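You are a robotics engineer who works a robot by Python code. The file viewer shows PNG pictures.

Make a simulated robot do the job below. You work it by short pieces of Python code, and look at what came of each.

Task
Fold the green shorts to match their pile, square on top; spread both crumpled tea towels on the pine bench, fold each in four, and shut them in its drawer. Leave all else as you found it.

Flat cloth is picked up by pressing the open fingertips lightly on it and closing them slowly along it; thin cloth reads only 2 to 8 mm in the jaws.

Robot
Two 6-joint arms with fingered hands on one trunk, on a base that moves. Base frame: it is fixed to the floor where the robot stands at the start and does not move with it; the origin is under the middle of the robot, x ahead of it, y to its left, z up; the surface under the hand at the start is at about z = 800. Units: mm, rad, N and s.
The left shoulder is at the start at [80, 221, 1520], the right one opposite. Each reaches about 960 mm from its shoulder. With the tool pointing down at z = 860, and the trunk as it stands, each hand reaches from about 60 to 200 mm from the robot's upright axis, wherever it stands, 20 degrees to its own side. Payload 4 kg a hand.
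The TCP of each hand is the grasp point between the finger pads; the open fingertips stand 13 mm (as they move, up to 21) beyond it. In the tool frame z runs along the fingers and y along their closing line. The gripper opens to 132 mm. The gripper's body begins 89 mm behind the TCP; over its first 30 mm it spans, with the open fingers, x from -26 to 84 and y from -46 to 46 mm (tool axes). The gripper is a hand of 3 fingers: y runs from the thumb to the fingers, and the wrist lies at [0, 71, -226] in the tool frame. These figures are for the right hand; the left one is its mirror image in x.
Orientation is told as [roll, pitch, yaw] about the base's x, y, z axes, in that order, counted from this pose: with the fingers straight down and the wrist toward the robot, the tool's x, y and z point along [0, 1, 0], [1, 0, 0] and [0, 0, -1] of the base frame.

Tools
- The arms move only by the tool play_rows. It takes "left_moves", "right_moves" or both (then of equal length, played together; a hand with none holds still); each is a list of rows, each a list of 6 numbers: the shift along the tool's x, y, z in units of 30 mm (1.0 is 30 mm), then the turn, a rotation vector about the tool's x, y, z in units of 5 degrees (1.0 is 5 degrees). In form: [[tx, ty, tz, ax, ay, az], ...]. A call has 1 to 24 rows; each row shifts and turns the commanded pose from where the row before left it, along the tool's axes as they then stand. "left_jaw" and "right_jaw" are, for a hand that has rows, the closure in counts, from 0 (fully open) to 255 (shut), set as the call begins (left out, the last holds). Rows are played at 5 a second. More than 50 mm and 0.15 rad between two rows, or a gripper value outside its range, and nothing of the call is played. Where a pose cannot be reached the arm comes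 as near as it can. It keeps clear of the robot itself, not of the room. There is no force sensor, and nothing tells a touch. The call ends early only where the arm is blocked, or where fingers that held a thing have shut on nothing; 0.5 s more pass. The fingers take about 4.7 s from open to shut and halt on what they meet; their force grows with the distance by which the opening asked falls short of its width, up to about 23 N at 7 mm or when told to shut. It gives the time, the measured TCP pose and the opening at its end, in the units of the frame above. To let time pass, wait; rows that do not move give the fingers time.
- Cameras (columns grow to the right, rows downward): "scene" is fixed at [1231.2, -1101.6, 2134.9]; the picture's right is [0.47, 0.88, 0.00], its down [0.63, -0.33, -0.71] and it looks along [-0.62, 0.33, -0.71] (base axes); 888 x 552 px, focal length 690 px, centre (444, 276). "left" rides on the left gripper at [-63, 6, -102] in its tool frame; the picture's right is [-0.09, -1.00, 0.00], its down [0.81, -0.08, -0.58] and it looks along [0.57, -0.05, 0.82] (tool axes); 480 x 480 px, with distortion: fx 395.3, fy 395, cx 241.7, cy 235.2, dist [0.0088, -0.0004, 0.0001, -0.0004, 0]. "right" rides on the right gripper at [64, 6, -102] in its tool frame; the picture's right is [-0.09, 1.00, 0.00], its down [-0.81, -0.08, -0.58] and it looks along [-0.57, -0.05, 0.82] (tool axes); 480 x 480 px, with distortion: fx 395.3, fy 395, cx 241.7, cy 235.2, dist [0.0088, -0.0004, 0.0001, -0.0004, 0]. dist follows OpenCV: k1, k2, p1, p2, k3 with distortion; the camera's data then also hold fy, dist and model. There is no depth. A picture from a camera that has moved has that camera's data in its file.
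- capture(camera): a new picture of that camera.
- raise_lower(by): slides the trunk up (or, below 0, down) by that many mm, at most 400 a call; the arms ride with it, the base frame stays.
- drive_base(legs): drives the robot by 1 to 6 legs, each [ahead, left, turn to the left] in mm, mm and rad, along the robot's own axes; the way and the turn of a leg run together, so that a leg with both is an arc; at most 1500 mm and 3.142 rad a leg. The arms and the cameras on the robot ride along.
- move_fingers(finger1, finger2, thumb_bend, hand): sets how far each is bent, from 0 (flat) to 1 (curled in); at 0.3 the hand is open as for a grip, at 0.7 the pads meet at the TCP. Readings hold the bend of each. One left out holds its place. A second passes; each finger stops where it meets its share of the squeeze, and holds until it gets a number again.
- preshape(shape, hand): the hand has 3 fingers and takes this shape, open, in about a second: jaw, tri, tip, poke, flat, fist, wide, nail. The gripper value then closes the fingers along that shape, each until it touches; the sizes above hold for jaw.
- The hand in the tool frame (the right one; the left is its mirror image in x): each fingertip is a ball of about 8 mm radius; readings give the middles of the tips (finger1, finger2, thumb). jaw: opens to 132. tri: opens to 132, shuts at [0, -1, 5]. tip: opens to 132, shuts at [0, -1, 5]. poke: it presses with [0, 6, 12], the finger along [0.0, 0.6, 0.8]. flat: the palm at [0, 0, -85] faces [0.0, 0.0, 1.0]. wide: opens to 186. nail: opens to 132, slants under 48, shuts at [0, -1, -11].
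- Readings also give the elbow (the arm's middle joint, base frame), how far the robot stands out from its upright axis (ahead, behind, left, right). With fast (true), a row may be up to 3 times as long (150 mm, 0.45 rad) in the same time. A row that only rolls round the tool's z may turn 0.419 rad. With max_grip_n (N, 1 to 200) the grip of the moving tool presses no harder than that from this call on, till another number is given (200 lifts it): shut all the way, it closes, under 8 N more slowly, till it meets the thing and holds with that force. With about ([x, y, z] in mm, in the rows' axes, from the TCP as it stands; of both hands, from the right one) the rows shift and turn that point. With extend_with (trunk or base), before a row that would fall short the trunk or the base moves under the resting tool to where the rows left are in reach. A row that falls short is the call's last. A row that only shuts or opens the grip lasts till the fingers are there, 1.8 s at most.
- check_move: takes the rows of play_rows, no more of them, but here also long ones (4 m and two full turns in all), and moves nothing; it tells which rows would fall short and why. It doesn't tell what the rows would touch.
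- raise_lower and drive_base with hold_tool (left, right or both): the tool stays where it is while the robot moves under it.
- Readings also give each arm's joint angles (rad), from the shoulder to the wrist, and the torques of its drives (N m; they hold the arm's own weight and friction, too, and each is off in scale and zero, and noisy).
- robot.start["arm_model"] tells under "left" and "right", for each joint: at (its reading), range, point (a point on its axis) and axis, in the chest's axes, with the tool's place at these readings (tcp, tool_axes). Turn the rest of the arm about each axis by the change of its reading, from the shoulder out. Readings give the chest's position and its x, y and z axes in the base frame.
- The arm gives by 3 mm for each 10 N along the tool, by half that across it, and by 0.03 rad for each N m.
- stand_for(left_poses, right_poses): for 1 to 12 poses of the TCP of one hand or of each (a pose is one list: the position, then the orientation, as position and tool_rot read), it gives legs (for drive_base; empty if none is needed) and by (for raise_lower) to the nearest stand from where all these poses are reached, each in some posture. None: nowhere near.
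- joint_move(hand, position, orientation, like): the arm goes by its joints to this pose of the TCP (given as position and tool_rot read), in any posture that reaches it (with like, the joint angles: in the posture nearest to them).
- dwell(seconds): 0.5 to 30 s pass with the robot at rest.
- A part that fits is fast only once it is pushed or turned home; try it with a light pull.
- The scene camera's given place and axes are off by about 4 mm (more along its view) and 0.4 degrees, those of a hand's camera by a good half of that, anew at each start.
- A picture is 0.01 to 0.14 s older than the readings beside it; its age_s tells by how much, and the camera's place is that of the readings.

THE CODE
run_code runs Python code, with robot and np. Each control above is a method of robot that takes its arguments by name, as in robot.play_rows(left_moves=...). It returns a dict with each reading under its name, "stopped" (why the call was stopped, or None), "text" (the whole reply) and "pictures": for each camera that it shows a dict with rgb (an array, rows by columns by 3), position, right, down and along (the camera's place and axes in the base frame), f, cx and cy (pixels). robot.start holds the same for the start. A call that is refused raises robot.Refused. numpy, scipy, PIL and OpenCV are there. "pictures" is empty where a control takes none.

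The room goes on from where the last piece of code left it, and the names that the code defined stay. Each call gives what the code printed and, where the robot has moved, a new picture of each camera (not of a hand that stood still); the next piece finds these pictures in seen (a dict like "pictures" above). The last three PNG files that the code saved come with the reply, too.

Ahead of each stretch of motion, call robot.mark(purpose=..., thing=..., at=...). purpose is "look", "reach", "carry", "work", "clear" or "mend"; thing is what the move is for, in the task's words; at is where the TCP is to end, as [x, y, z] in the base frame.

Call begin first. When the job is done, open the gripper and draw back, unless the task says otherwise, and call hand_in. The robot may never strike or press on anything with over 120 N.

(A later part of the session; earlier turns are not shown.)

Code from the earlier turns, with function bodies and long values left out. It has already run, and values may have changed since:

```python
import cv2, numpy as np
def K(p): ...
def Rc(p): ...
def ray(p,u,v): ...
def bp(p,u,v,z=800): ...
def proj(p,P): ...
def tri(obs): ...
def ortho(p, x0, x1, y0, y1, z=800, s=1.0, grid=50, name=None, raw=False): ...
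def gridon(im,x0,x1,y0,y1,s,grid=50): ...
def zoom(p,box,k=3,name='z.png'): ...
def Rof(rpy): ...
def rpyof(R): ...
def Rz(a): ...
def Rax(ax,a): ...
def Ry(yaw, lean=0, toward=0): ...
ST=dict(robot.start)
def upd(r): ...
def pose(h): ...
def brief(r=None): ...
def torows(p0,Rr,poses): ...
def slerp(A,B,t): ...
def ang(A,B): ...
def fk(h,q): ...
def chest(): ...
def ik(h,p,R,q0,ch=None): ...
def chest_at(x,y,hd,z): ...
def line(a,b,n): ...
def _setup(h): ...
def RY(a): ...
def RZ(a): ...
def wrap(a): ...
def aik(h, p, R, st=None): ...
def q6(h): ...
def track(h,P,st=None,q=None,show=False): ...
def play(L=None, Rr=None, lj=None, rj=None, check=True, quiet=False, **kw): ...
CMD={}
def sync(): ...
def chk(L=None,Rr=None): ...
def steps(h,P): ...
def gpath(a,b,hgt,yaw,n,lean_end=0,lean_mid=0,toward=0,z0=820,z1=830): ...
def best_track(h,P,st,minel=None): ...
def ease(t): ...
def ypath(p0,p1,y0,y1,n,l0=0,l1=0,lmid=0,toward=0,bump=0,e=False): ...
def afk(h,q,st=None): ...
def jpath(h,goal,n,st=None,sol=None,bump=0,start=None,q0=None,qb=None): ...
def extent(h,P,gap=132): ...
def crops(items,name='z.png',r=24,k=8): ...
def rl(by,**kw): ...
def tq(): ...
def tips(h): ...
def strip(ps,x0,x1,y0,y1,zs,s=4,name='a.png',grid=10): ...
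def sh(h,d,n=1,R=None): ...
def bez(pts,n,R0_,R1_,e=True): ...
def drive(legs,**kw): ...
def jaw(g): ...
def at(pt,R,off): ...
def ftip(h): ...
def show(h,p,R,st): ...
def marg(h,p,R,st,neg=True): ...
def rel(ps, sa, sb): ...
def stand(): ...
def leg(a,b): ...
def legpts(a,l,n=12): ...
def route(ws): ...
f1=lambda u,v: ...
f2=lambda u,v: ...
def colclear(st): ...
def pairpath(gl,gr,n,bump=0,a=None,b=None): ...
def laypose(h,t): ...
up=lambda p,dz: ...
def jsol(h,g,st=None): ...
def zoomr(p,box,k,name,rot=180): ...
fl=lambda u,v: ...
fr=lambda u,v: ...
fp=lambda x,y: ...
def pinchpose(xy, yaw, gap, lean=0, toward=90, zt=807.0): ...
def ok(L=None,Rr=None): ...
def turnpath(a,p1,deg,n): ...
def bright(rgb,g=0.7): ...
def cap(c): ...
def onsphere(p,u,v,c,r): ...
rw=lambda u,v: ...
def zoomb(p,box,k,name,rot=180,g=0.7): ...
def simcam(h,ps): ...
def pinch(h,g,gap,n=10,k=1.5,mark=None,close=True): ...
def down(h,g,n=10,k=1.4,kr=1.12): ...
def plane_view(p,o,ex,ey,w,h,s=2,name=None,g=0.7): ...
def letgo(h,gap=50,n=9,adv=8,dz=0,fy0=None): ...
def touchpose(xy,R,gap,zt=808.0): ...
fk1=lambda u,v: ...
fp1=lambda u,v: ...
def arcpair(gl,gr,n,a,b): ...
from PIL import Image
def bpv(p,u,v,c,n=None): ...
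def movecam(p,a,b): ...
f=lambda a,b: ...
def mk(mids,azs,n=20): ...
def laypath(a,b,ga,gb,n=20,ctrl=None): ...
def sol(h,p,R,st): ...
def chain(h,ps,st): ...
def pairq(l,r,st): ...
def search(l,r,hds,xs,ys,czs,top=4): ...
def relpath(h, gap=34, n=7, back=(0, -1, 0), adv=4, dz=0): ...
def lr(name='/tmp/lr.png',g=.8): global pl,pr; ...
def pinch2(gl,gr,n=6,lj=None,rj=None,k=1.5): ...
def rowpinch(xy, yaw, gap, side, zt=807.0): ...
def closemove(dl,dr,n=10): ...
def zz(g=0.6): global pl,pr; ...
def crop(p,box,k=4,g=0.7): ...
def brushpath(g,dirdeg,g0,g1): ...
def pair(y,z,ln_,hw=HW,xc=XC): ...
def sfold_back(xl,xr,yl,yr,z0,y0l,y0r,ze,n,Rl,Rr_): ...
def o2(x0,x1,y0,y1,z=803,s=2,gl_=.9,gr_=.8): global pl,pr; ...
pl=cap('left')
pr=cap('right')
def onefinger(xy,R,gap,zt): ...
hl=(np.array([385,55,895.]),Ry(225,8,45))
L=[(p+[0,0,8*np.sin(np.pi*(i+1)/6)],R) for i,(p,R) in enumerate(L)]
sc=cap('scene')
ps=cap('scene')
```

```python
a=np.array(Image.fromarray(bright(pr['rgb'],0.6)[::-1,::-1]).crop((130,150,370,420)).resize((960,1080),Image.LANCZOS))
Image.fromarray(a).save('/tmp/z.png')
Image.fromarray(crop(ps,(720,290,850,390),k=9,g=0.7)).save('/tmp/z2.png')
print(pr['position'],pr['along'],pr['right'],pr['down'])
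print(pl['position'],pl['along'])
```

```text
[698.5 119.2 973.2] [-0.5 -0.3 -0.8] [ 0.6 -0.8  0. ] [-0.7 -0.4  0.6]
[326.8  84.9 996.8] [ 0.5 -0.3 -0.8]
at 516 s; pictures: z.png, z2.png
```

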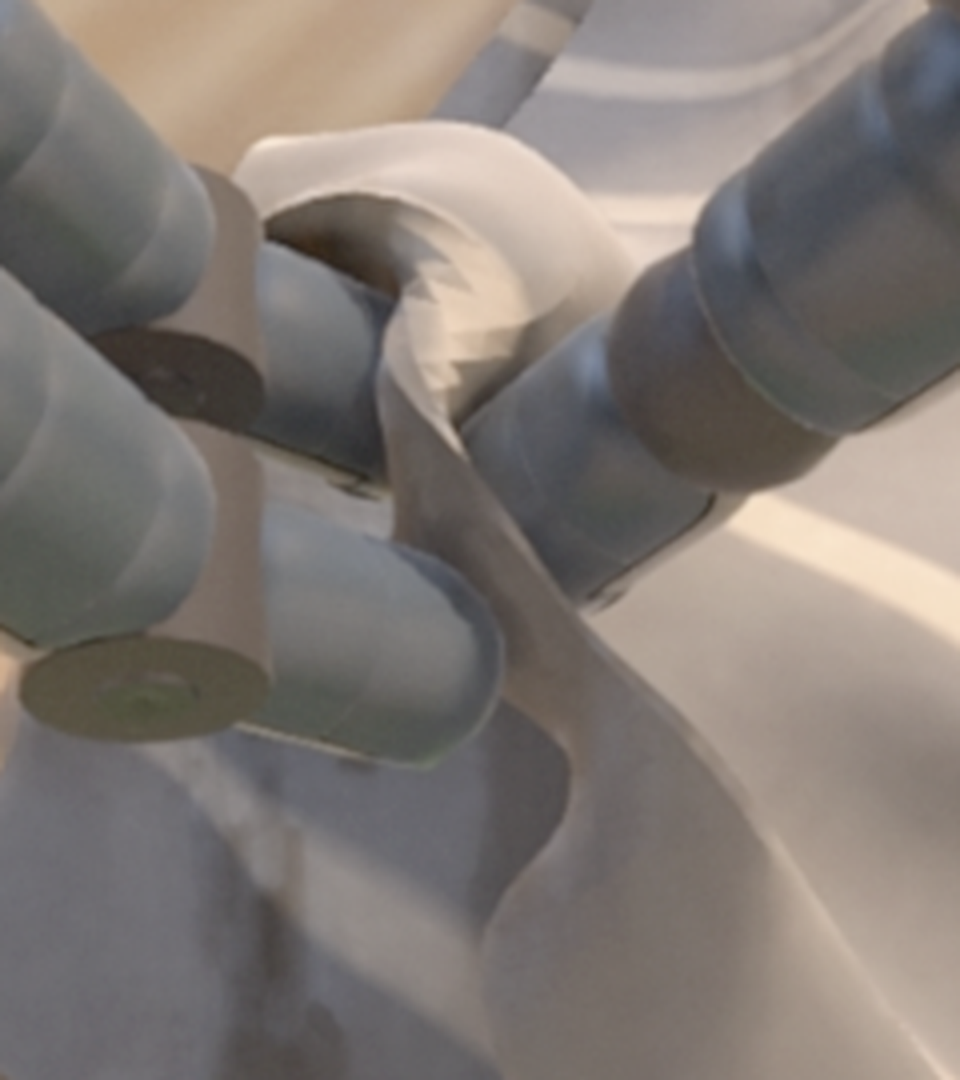

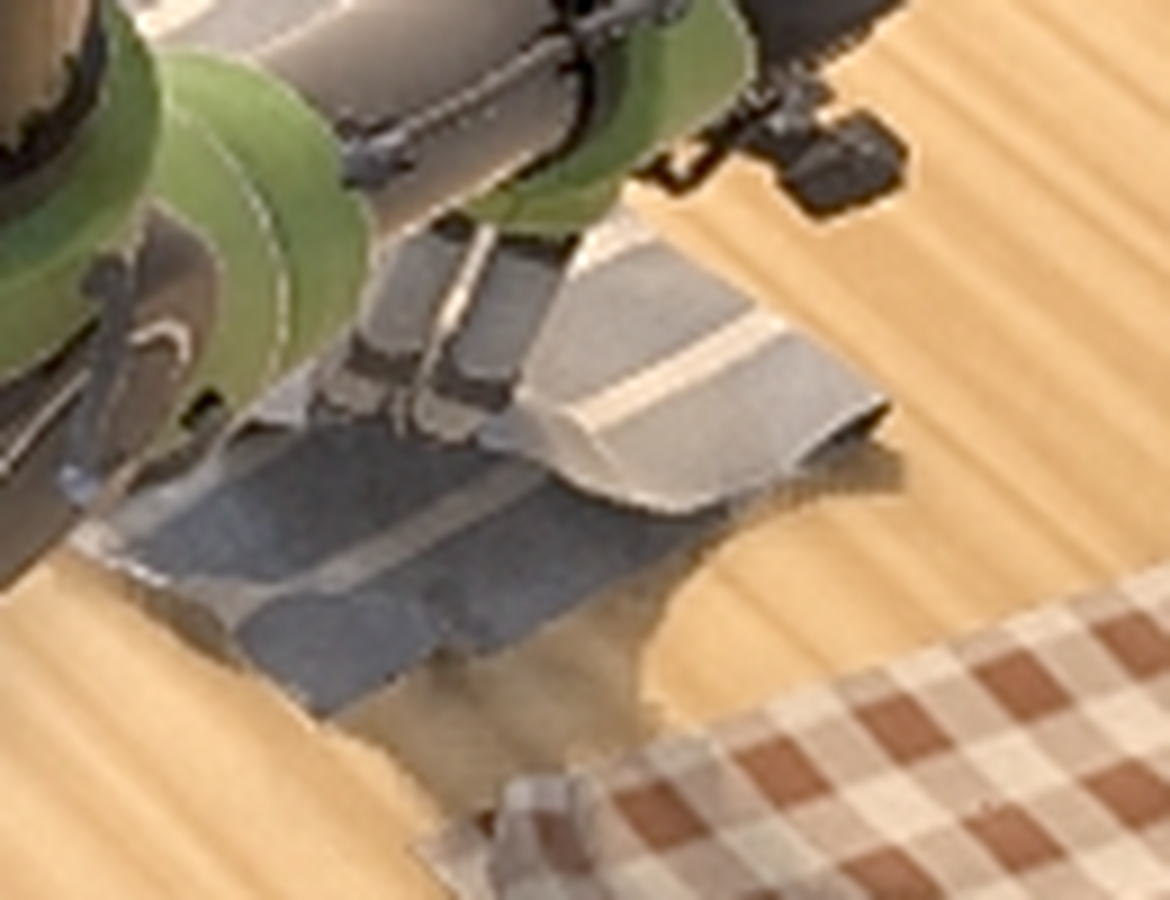

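```python
R1=Ry(-51,32,-51)
P=bez([CMD['right'][0],[652,76,850],[648,82,826]],9,CMD['right'][1],R1)
print(robot.check_move(right_moves=torows(*CMD['right'],P))['text'])
```

```text
right hand would fall short: row 9 (row 9: the arm is stretched; short by 3.0 mm and 0.052 rad; the last pose is in reach with the trunk moved by -150.0 mm; with extend_with the robot looks for a place from which the rows are in reach)
right fingertips at the last pose, as now bent (base frame): [[662.0, 82.0, 826.0], [643.0, 68.0, 826.0], [646.0, 83.0, 820.0]]
at 516 s; pictures: scene
```

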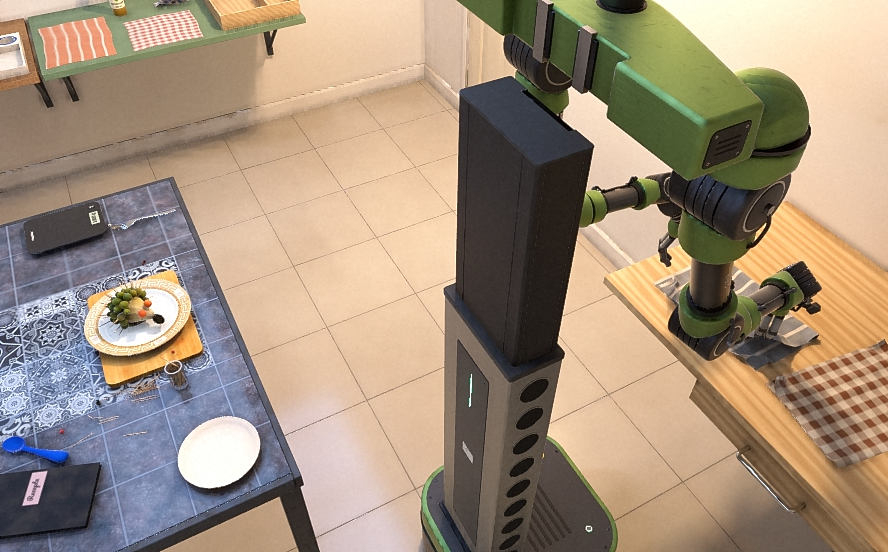

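```python
R1=Ry(-51,24,-45)
P=bez([CMD['right'][0],[654,74,852],[651,78,831]],8,CMD['right'][1],R1)
print(track('right',P,stand()), steps('right',P))
if ok(Rr=P):
    robot.mark(purpose='mend',thing='striped tea towel corner',at=[651,78,831])
    play(Rr=P)
    ps=cap('scene'); pr=cap('right')
    Image.fromarray(bright(pr['rgb'],0.6)[::-1,::-1]).resize((1080,1080),Image.LANCZOS).save('/tmp/z.png')
    Image.fromarray(crop(ps,(720,290,850,390),k=9,g=0.6)).save('/tmp/z2.png')
```

```text
(np.float64(0.14214190341519156), np.float64(0.13102305947387616), array([-0.2,  0.5,  0.6,  0.1, -0.9,  2.6])) (np.float64(6.495425369277364), np.float64(0.05090982390092692))
left [384.8  54.6 896.2] [  -0.2    7.9 -135. ] gap 50.5 q [-0.02, 0.02, 0.0, 1.46, 0.7, -0.93, 2.1]
right [649.9  77.  832.2] [  2.3 -23.9 -51.5] gap 0.0 q [-0.24, 0.49, 0.0, 0.66, 0.11, -0.88, 2.63]
base [531.0, -480.0, 1.569] chest [527.2, -479.5, 1554.6] t 518.5
right err [-1.1 -1.   1.2] ang 0.006
at 519 s; pictures: scene, right, z.png, z2.png
```

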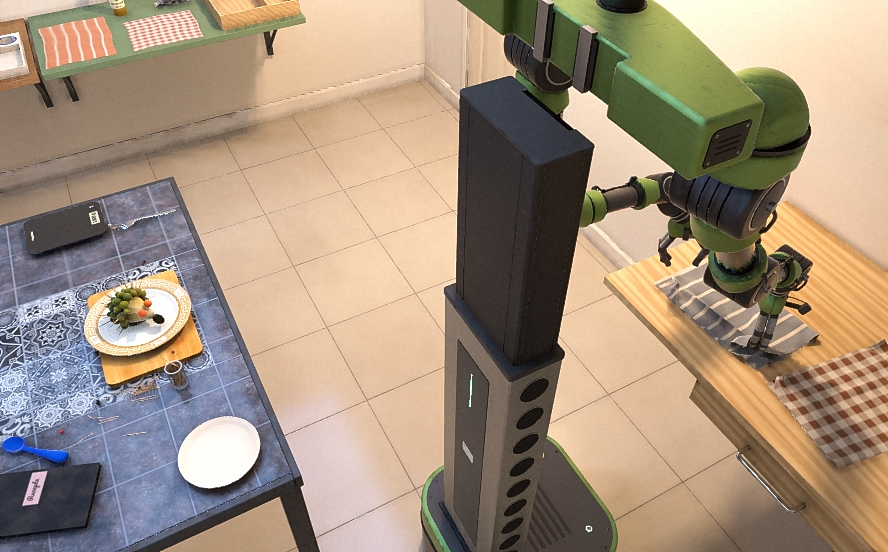

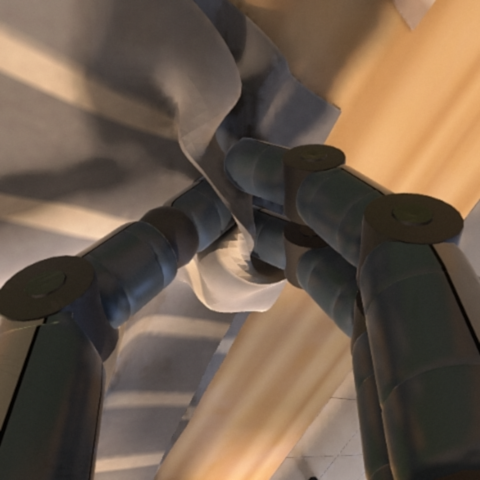

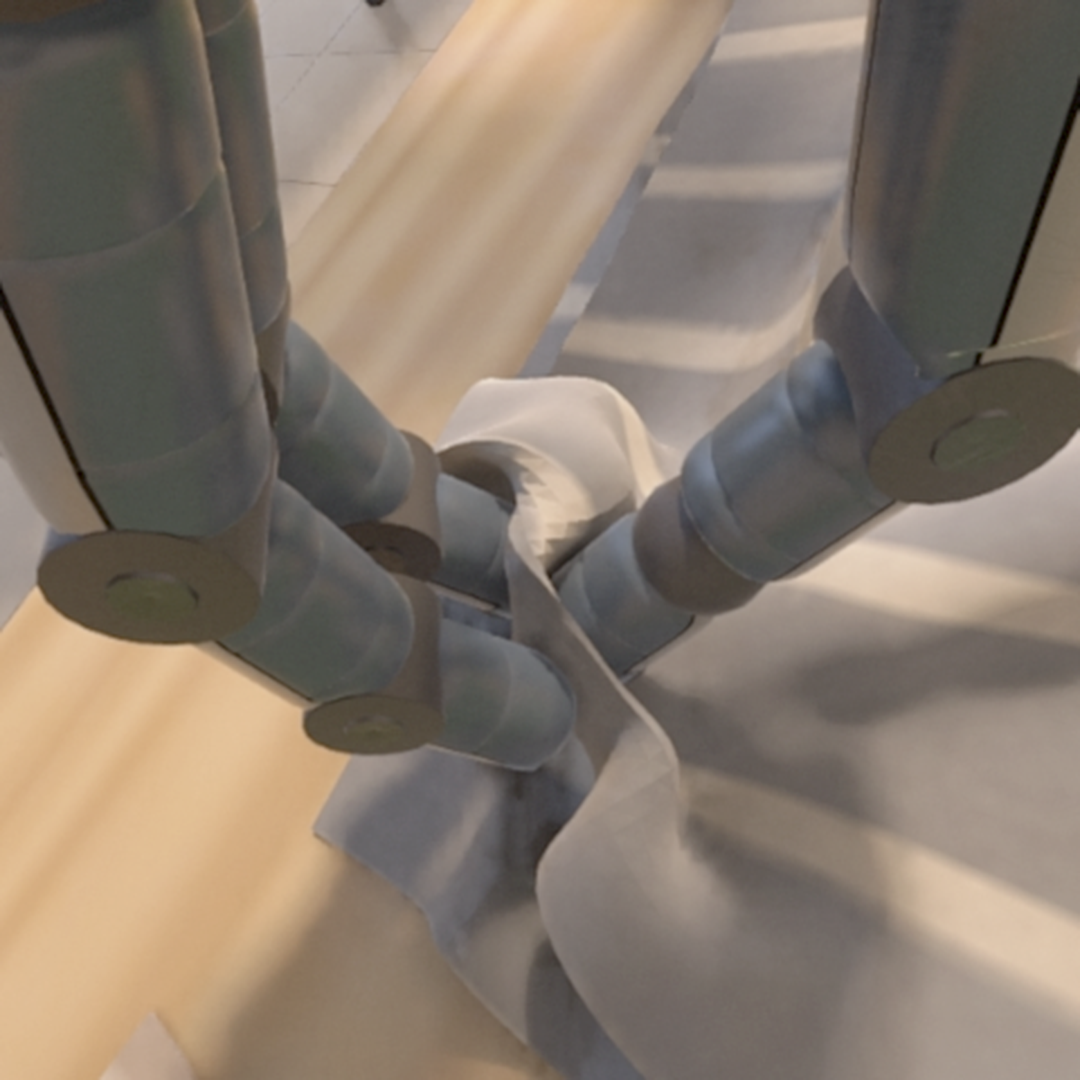

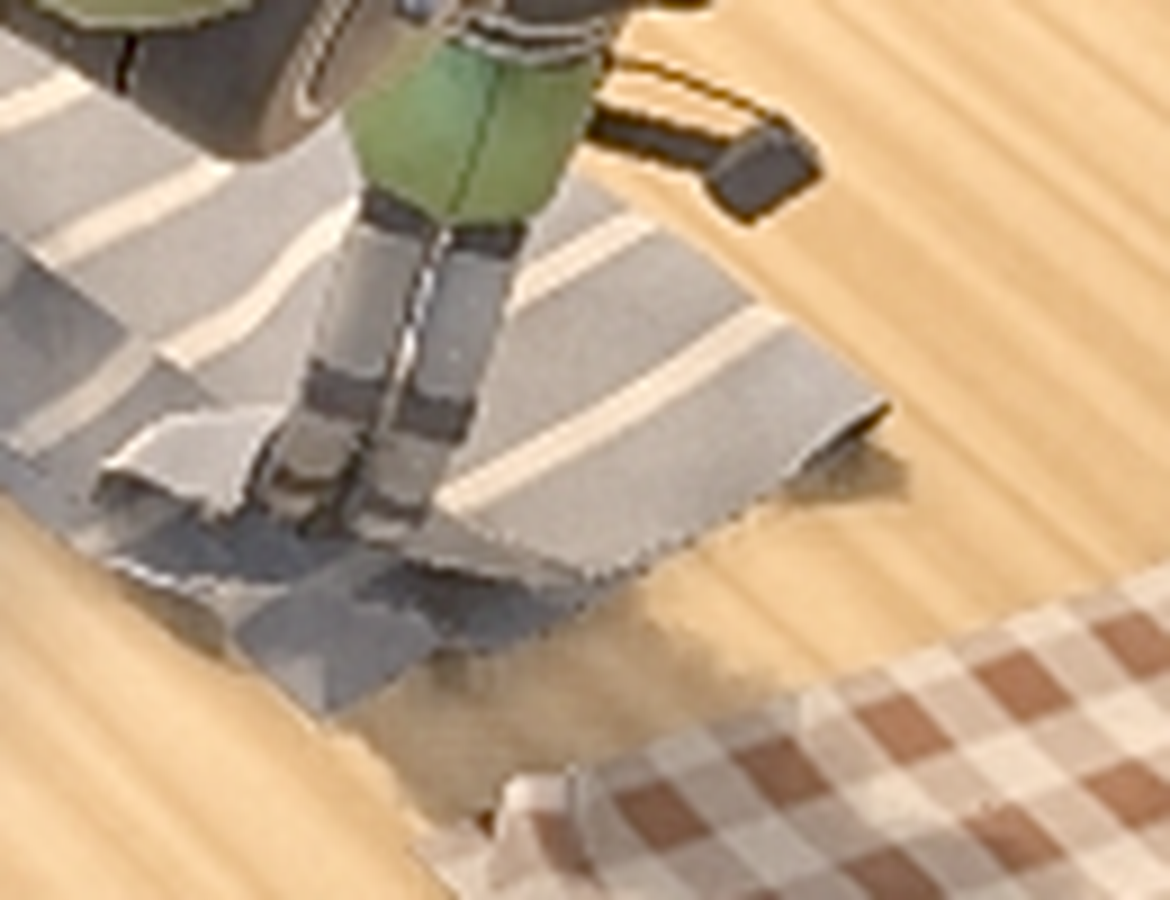

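```python
robot.mark(purpose='clear',thing='striped tea towel corner',at=[668,62,862])
p,R=CMD['right']; y=R[:,1]
P=[(p+np.array([1,0,6.]),R),(p+np.array([2,0,12.]),R)]
play(Rr=P,quiet=True)
p,R=CMD['right']
P=[(p+y*20*min(1,(i+0.3)/7),R) for i in range(1,9)]
play(Rr=P,rj=jaw(42))
ps=cap('scene'); pr=cap('right')
Image.fromarray(bright(pr['rgb'],0.6)[::-1,::-1]).resize((1080,1080),Image.LANCZOS).save('/tmp/z.png')
Image.fromarray(crop(ps,(720,290,850,390),k=9,g=0.6)).save('/tmp/z2.png')
```

```text
left [384.9  54.6 896.2] [  -0.2    7.9 -135. ] gap 50.5 q [-0.02, 0.02, 0.0, 1.46, 0.7, -0.93, 2.1]
right [663.6  62.6 852.9] [  2.3 -23.9 -51.5] gap 42.9 q [-0.22, 0.38, 0.0, 0.92, 0.11, -1.02, 2.63]
base [531.0, -480.0, 1.569] chest [527.4, -479.8, 1554.6] t 521.2
right err [-0.8 -1.1  1.8] ang 0.006
at 521 s; pictures: scene, right, z.png, z2.png
```

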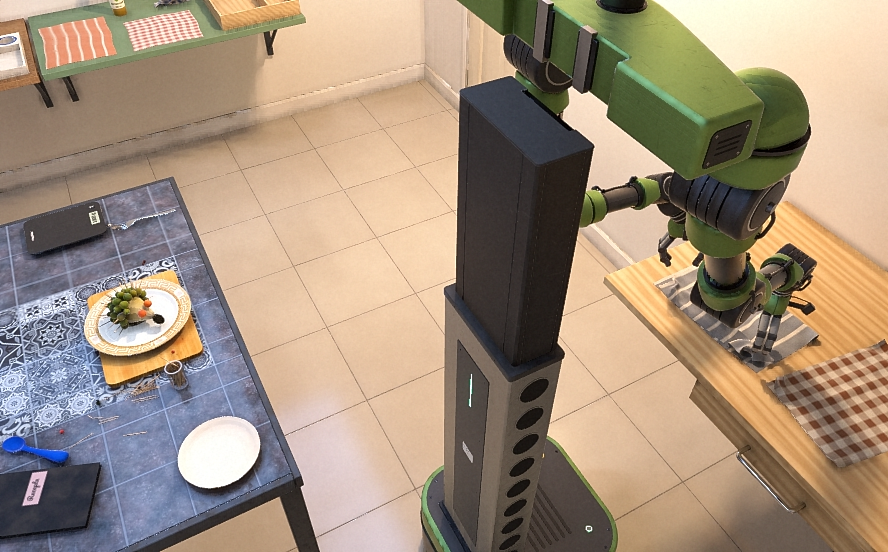

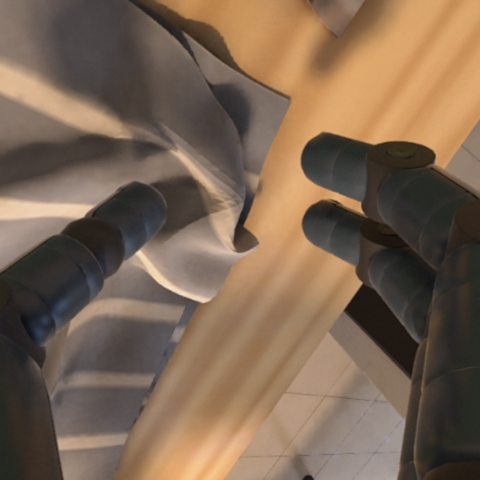

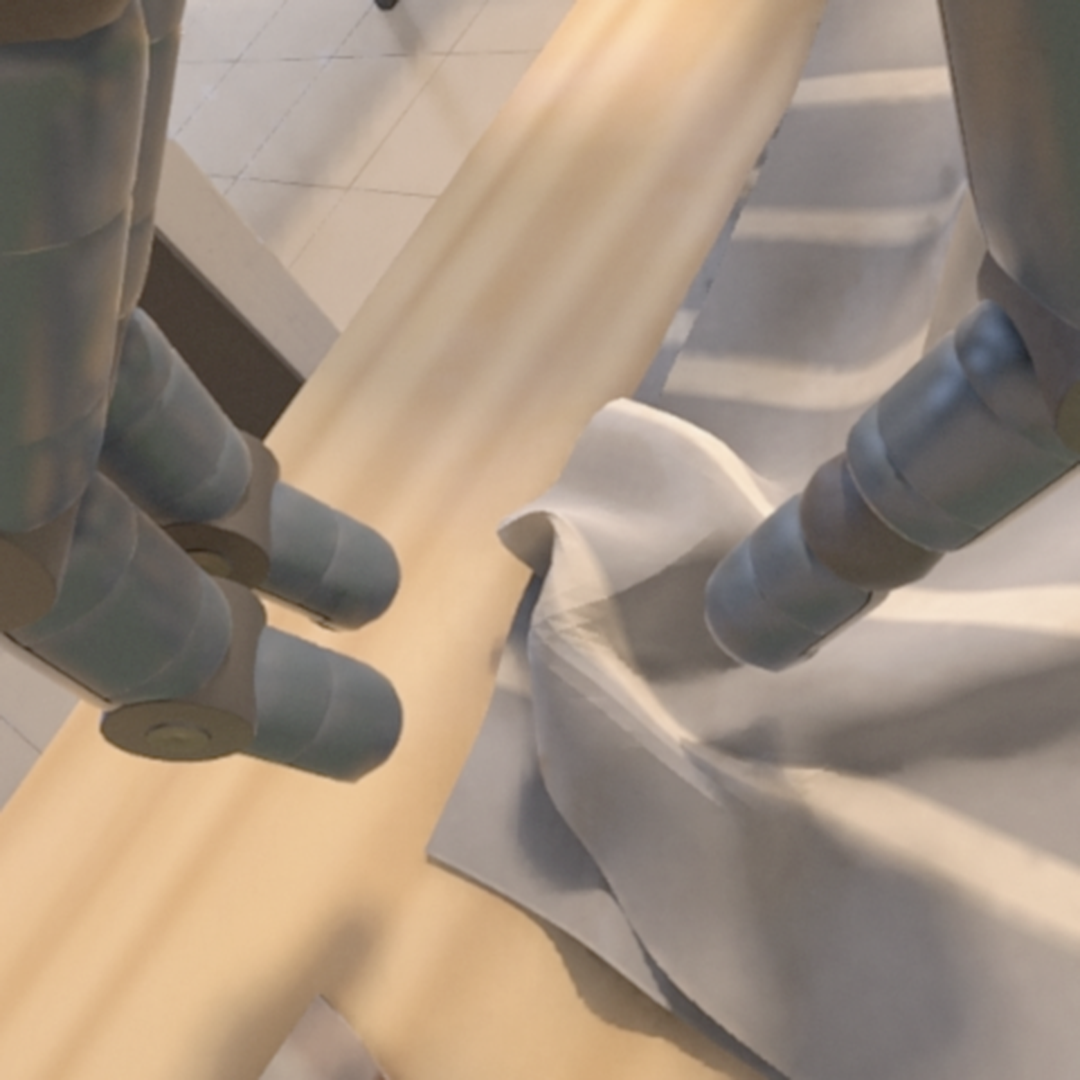

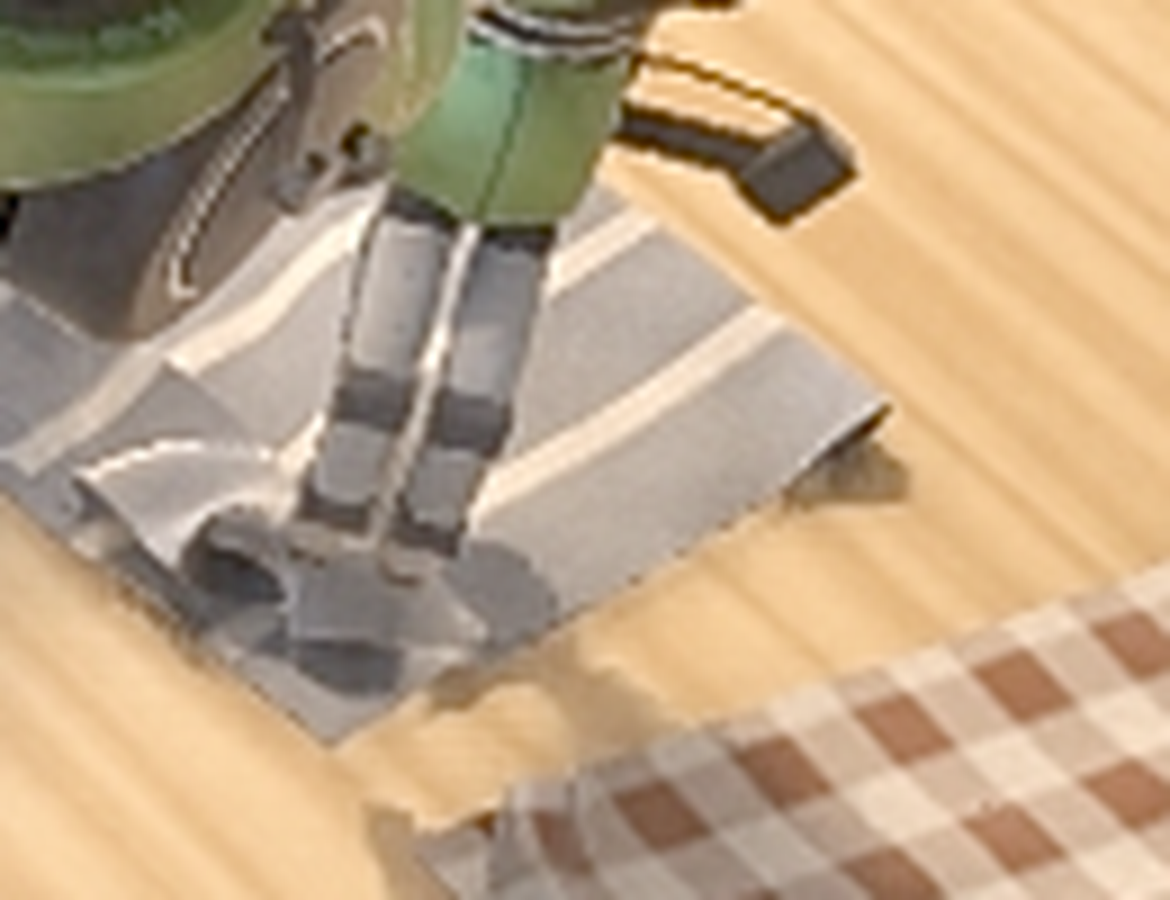

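```python
fz=lambda u,v:(479.5-u/2.25,479.5-v/2.25)
for nm,uv in dict(botcorner=(428,855),tip=(548,795),a=(610,890),b=(535,640),c=(550,515),d=(500,530),e=(535,570),f=(620,400),g=(665,395)).items():
    print(nm,[np.round(bp(pr,*fz(*uv),z)[:2]).tolist() for z in(803,810,820,830)])
sz=lambda u,v:(720+u/9-.5,290+v/9-.5)
for nm,uv in dict(botcorner=(330,745),tip=(292,637),a=(485,640),b=(285,575),c=(215,515),d=(178,565),f=(80,475),far=(888,405)).items():
    print('s',nm,[np.round(bp(ps,*sz(*uv),z)[:2]+[5,7]).tolist() for z in(803,810,820,830)])
o2(300,800,-60,320,z=803,s=1.6)
```

```text
botcorner [[704.0, 38.0], [703.0, 42.0], [702.0, 48.0], [701.0, 55.0]]
tip [[684.0, 54.0], [684.0, 57.0], [684.0, 62.0], [685.0, 67.0]]
a [[692.0, 72.0], [692.0, 75.0], [692.0, 78.0], [691.0, 82.0]]
b [[660.0, 35.0], [661.0, 39.0], [663.0, 45.0], [665.0, 52.0]]
c [[634.0, 22.0], [636.0, 27.0], [640.0, 34.0], [643.0, 42.0]]
d [[641.0, 13.0], [643.0, 18.0], [646.0, 26.0], [649.0, 34.0]]
e [[646.0, 26.0], [648.0, 31.0], [651.0, 38.0], [654.0, 45.0]]
f [[603.0, 22.0], [607.0, 27.0], [612.0, 35.0], [618.0, 42.0]]
g [[599.0, 32.0], [603.0, 37.0], [609.0, 43.0], [615.0, 50.0]]
s botcorner [[700.0, 35.0], [703.0, 29.0], [707.0, 21.0], [711.0, 12.0]]
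s tip [[669.0, 53.0], [672.0, 47.0], [676.0, 38.0], [680.0, 30.0]]
s a [[694.0, 98.0], [697.0, 92.0], [701.0, 83.0], [705.0, 74.0]]
s b [[652.0, 67.0], [655.0, 61.0], [660.0, 52.0], [664.0, 44.0]]
s c [[628.0, 66.0], [631.0, 60.0], [636.0, 51.0], [640.0, 42.0]]
s d [[636.0, 44.0], [639.0, 38.0], [644.0, 29.0], [648.0, 21.0]]
s f [[600.0, 43.0], [603.0, 37.0], [608.0, 29.0], [613.0, 20.0]]
s far [[687.0, 261.0], [690.0, 254.0], [694.0, 244.0], [698.0, 234.0]]
at 521 s; pictures: o.png
```

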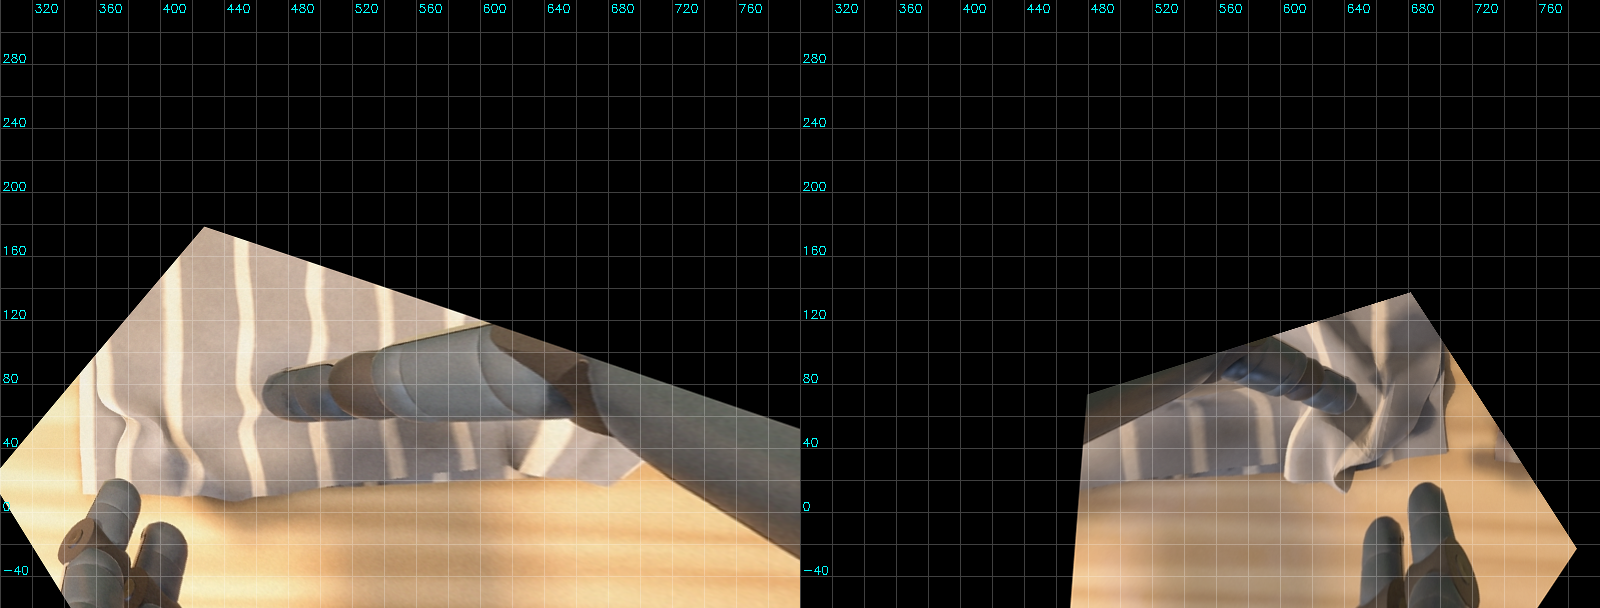

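```python
Rf=Ry(-50,32,100)
g1=onefinger((679,49),Rf,58,836); g2=onefinger((672,57),Rf,58,811.2)
P=bez([CMD['right'][0],(CMD['right'][0]+g1[0])/2+[0,0,14],g1[0]],9,CMD['right'][1],Rf)
P+=[(g1[0]+(g2[0]-g1[0])*s,Rf) for s in(0.3,0.6,0.82,0.95,1)]
print(track('right',P,stand()), steps('right',P))
print([round(min((np.array([[12,34,5],[-12,34,5],[0,-35,4]])@R.T+p)[:,2])) for p,R in P])
if ok(Rr=P):
    robot.mark(purpose='mend',thing='striped tea towel corner',at=[float(v) for v in g2[0]])
    play(Rr=P,rj=jaw(58))
    print(tips('right'))
    ps=cap('scene'); pr=cap('right')
    Image.fromarray(bright(pr['rgb'],0.6)[::-1,::-1]).resize((1080,1080),Image.LANCZOS).save('/tmp/z.png')
    Image.fromarray(crop(ps,(720,290,850,390),k=9,g=0.6)).save('/tmp/z2.png')
```

```text
lowest 1 [[18.7, 13.6, 6.4], [0.0, 0.0, 0.0], [-36.4, 53.2, 38.2]]
lowest 1 [[18.7, 13.6, 6.4], [0.0, 0.0, 0.0], [-36.4, 53.2, 38.2]]
(np.float64(0.41521220400581615), np.float64(0.38206510521120096), array([-0.1, -0. ,  1.1,  1.7, -0.4,  1. ])) (np.float64(8.094664909679762), np.float64(0.10346065252828252))
[838, 843, 849, 853, 852, 850, 846, 842, 837, 830, 823, 817, 814, 813]
left [385.1  54.5 896.3] [  -0.2    7.9 -135. ] gap 50.5 q [-0.02, 0.02, 0.0, 1.45, 0.7, -0.93, 2.1]
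right [659.1  82.6 836.8] [ 17.1  27.4 -45.6] gap 58.1 q [-0.07, -0.02, 0.0, 1.14, 1.68, -0.43, 0.99]
base [531.0, -480.0, 1.569] chest [527.7, -480.7, 1554.6] t 524.4
right err [-0.1 -1.6  1.1] ang 0.007
[[690.9  68.1 818.2]
 [671.7  54.5 812.8]
 [635.3 109.  850.4]]
at 524 s; pictures: scene, right, z.png, z2.png
```

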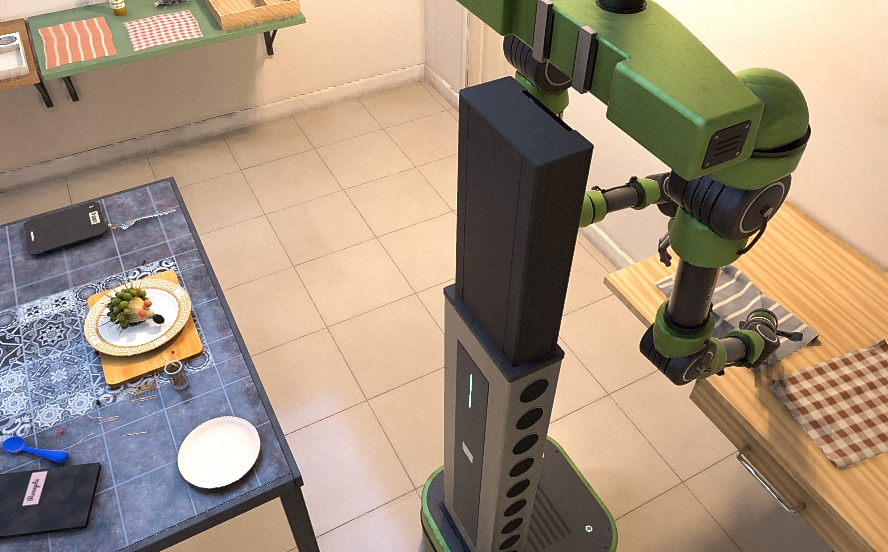

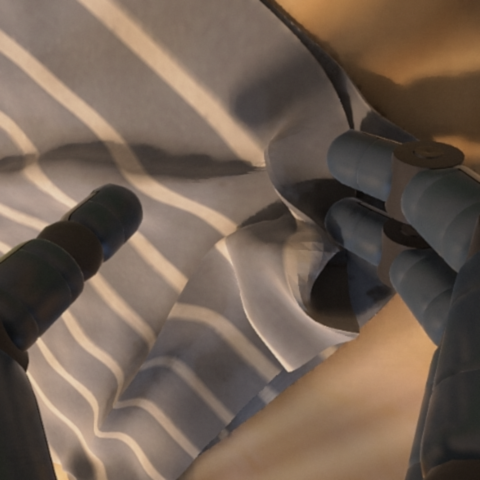

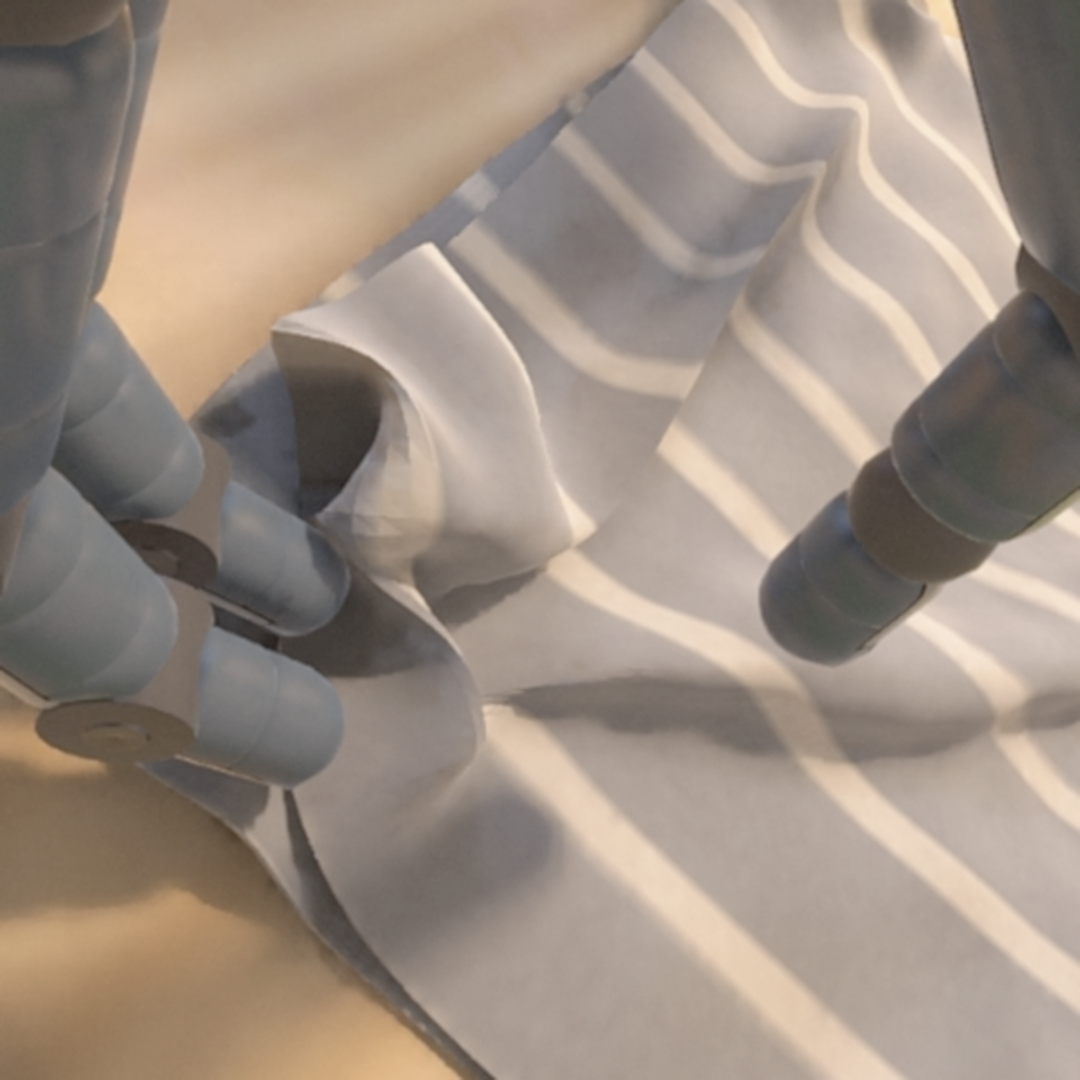

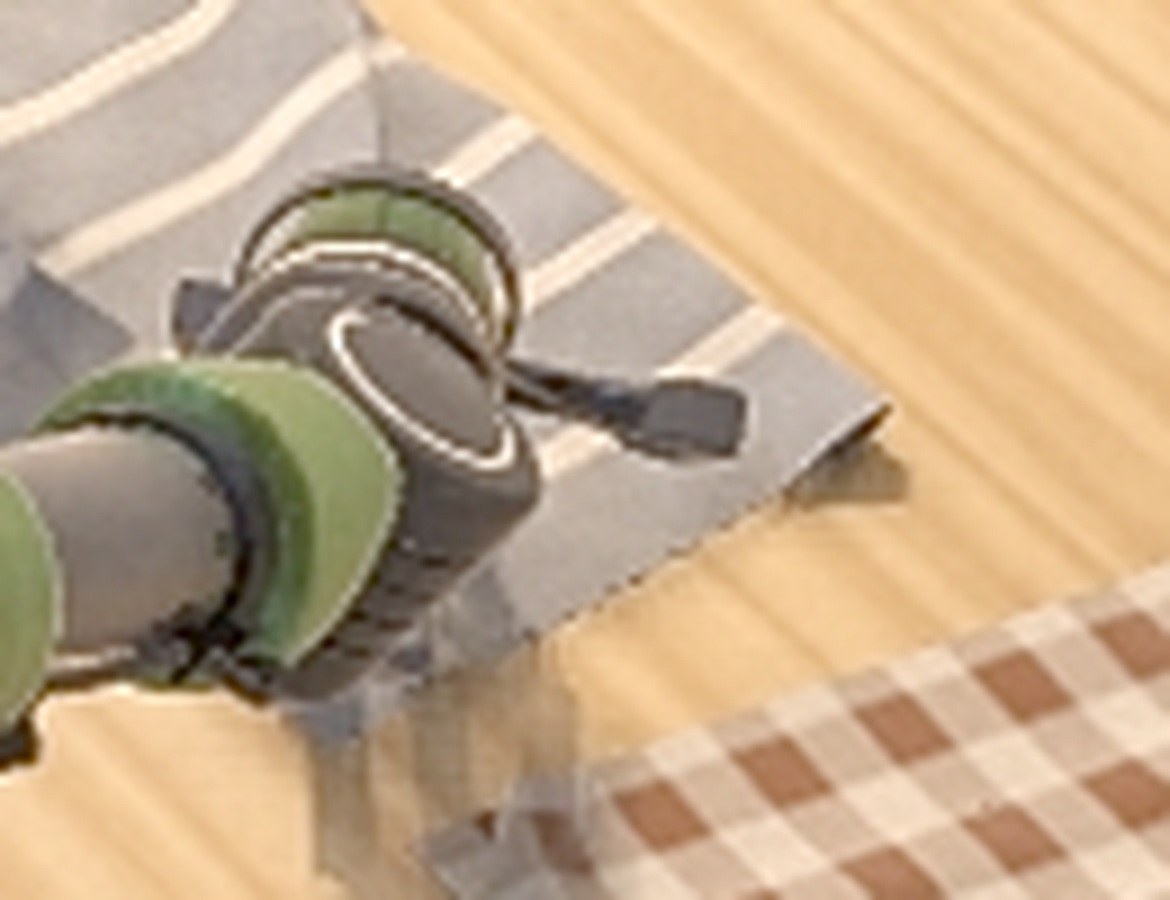

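```python
p,R=CMD['right']
P=[(p+np.array([0,0,-1.3]),R)]+[(p+np.array([27*ease(i/7),-11*ease(i/7),-1.6]),R) for i in range(1,8)]
robot.mark(purpose='mend',thing='striped tea towel corner',at=[float(v) for v in P[-1][0]])
play(Rr=P)
print(tips('right'))
pr=cap('right')
Image.fromarray(bright(pr['rgb'],0.6)[::-1,::-1]).resize((1080,1080),Image.LANCZOS).save('/tmp/z.png')
```

```text
left [385.1  54.5 896.3] [  -0.2    7.9 -135. ] gap 50.5 q [-0.02, 0.02, 0.0, 1.45, 0.7, -0.93, 2.1]
right [685.8  71.6 835.5] [ 17.1  27.4 -45.6] gap 57.8 q [0.01, -0.05, 0.0, 1.17, 1.64, -0.5, 1.0]
base [531.0, -480.0, 1.569] chest [527.8, -480.8, 1554.6] t 526.4
right err [-0.4 -1.6  1.4] ang 0.007
[[717.6  57.1 816.9]
 [698.4  43.5 811.5]
 [662.   98.  849.1]]
at 526 s; pictures: scene, right, z.png
```

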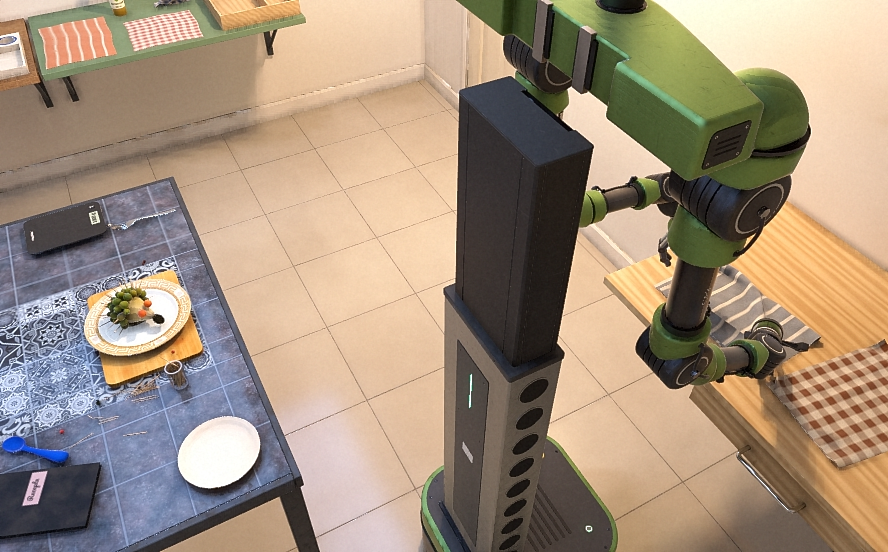

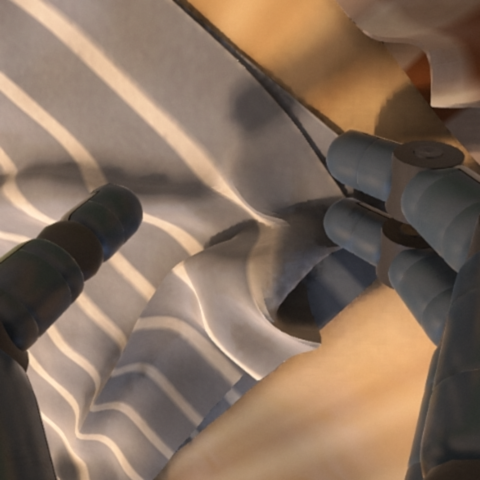

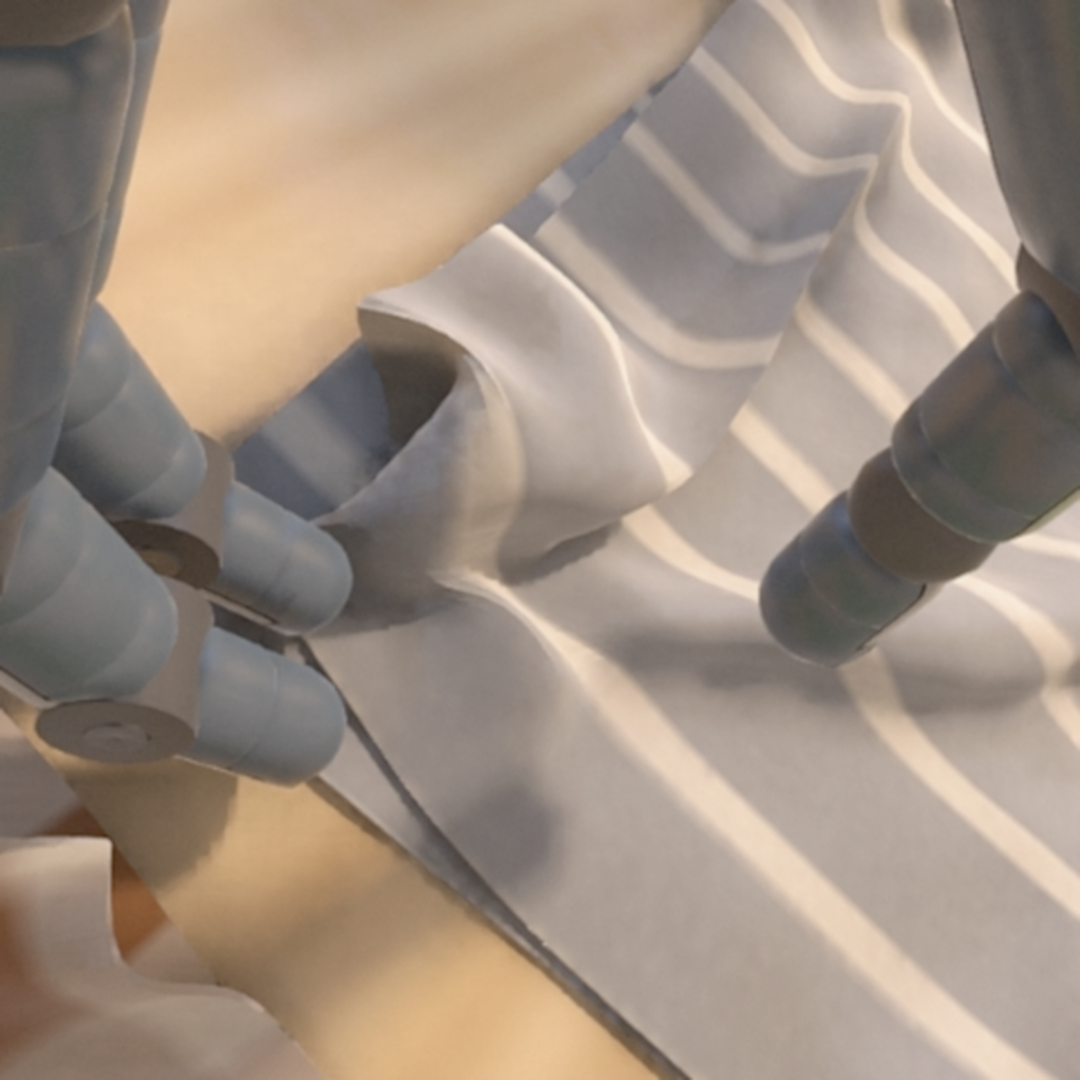

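```python
pr=cap('right'); pl=cap('left')
a=ortho(dict(pr,rgb=bright(pr['rgb'],.7)),320,780,-30,300,804,2.4,grid=20)
Image.fromarray(a).save('/tmp/o.png')
Image.fromarray(ortho(dict(pl,rgb=bright(pl['rgb'],.9)),320,780,-30,200,804,2.4,grid=20)).save('/tmp/o2.png')
```

```text
at 526 s; pictures: o.png, o2.png
```

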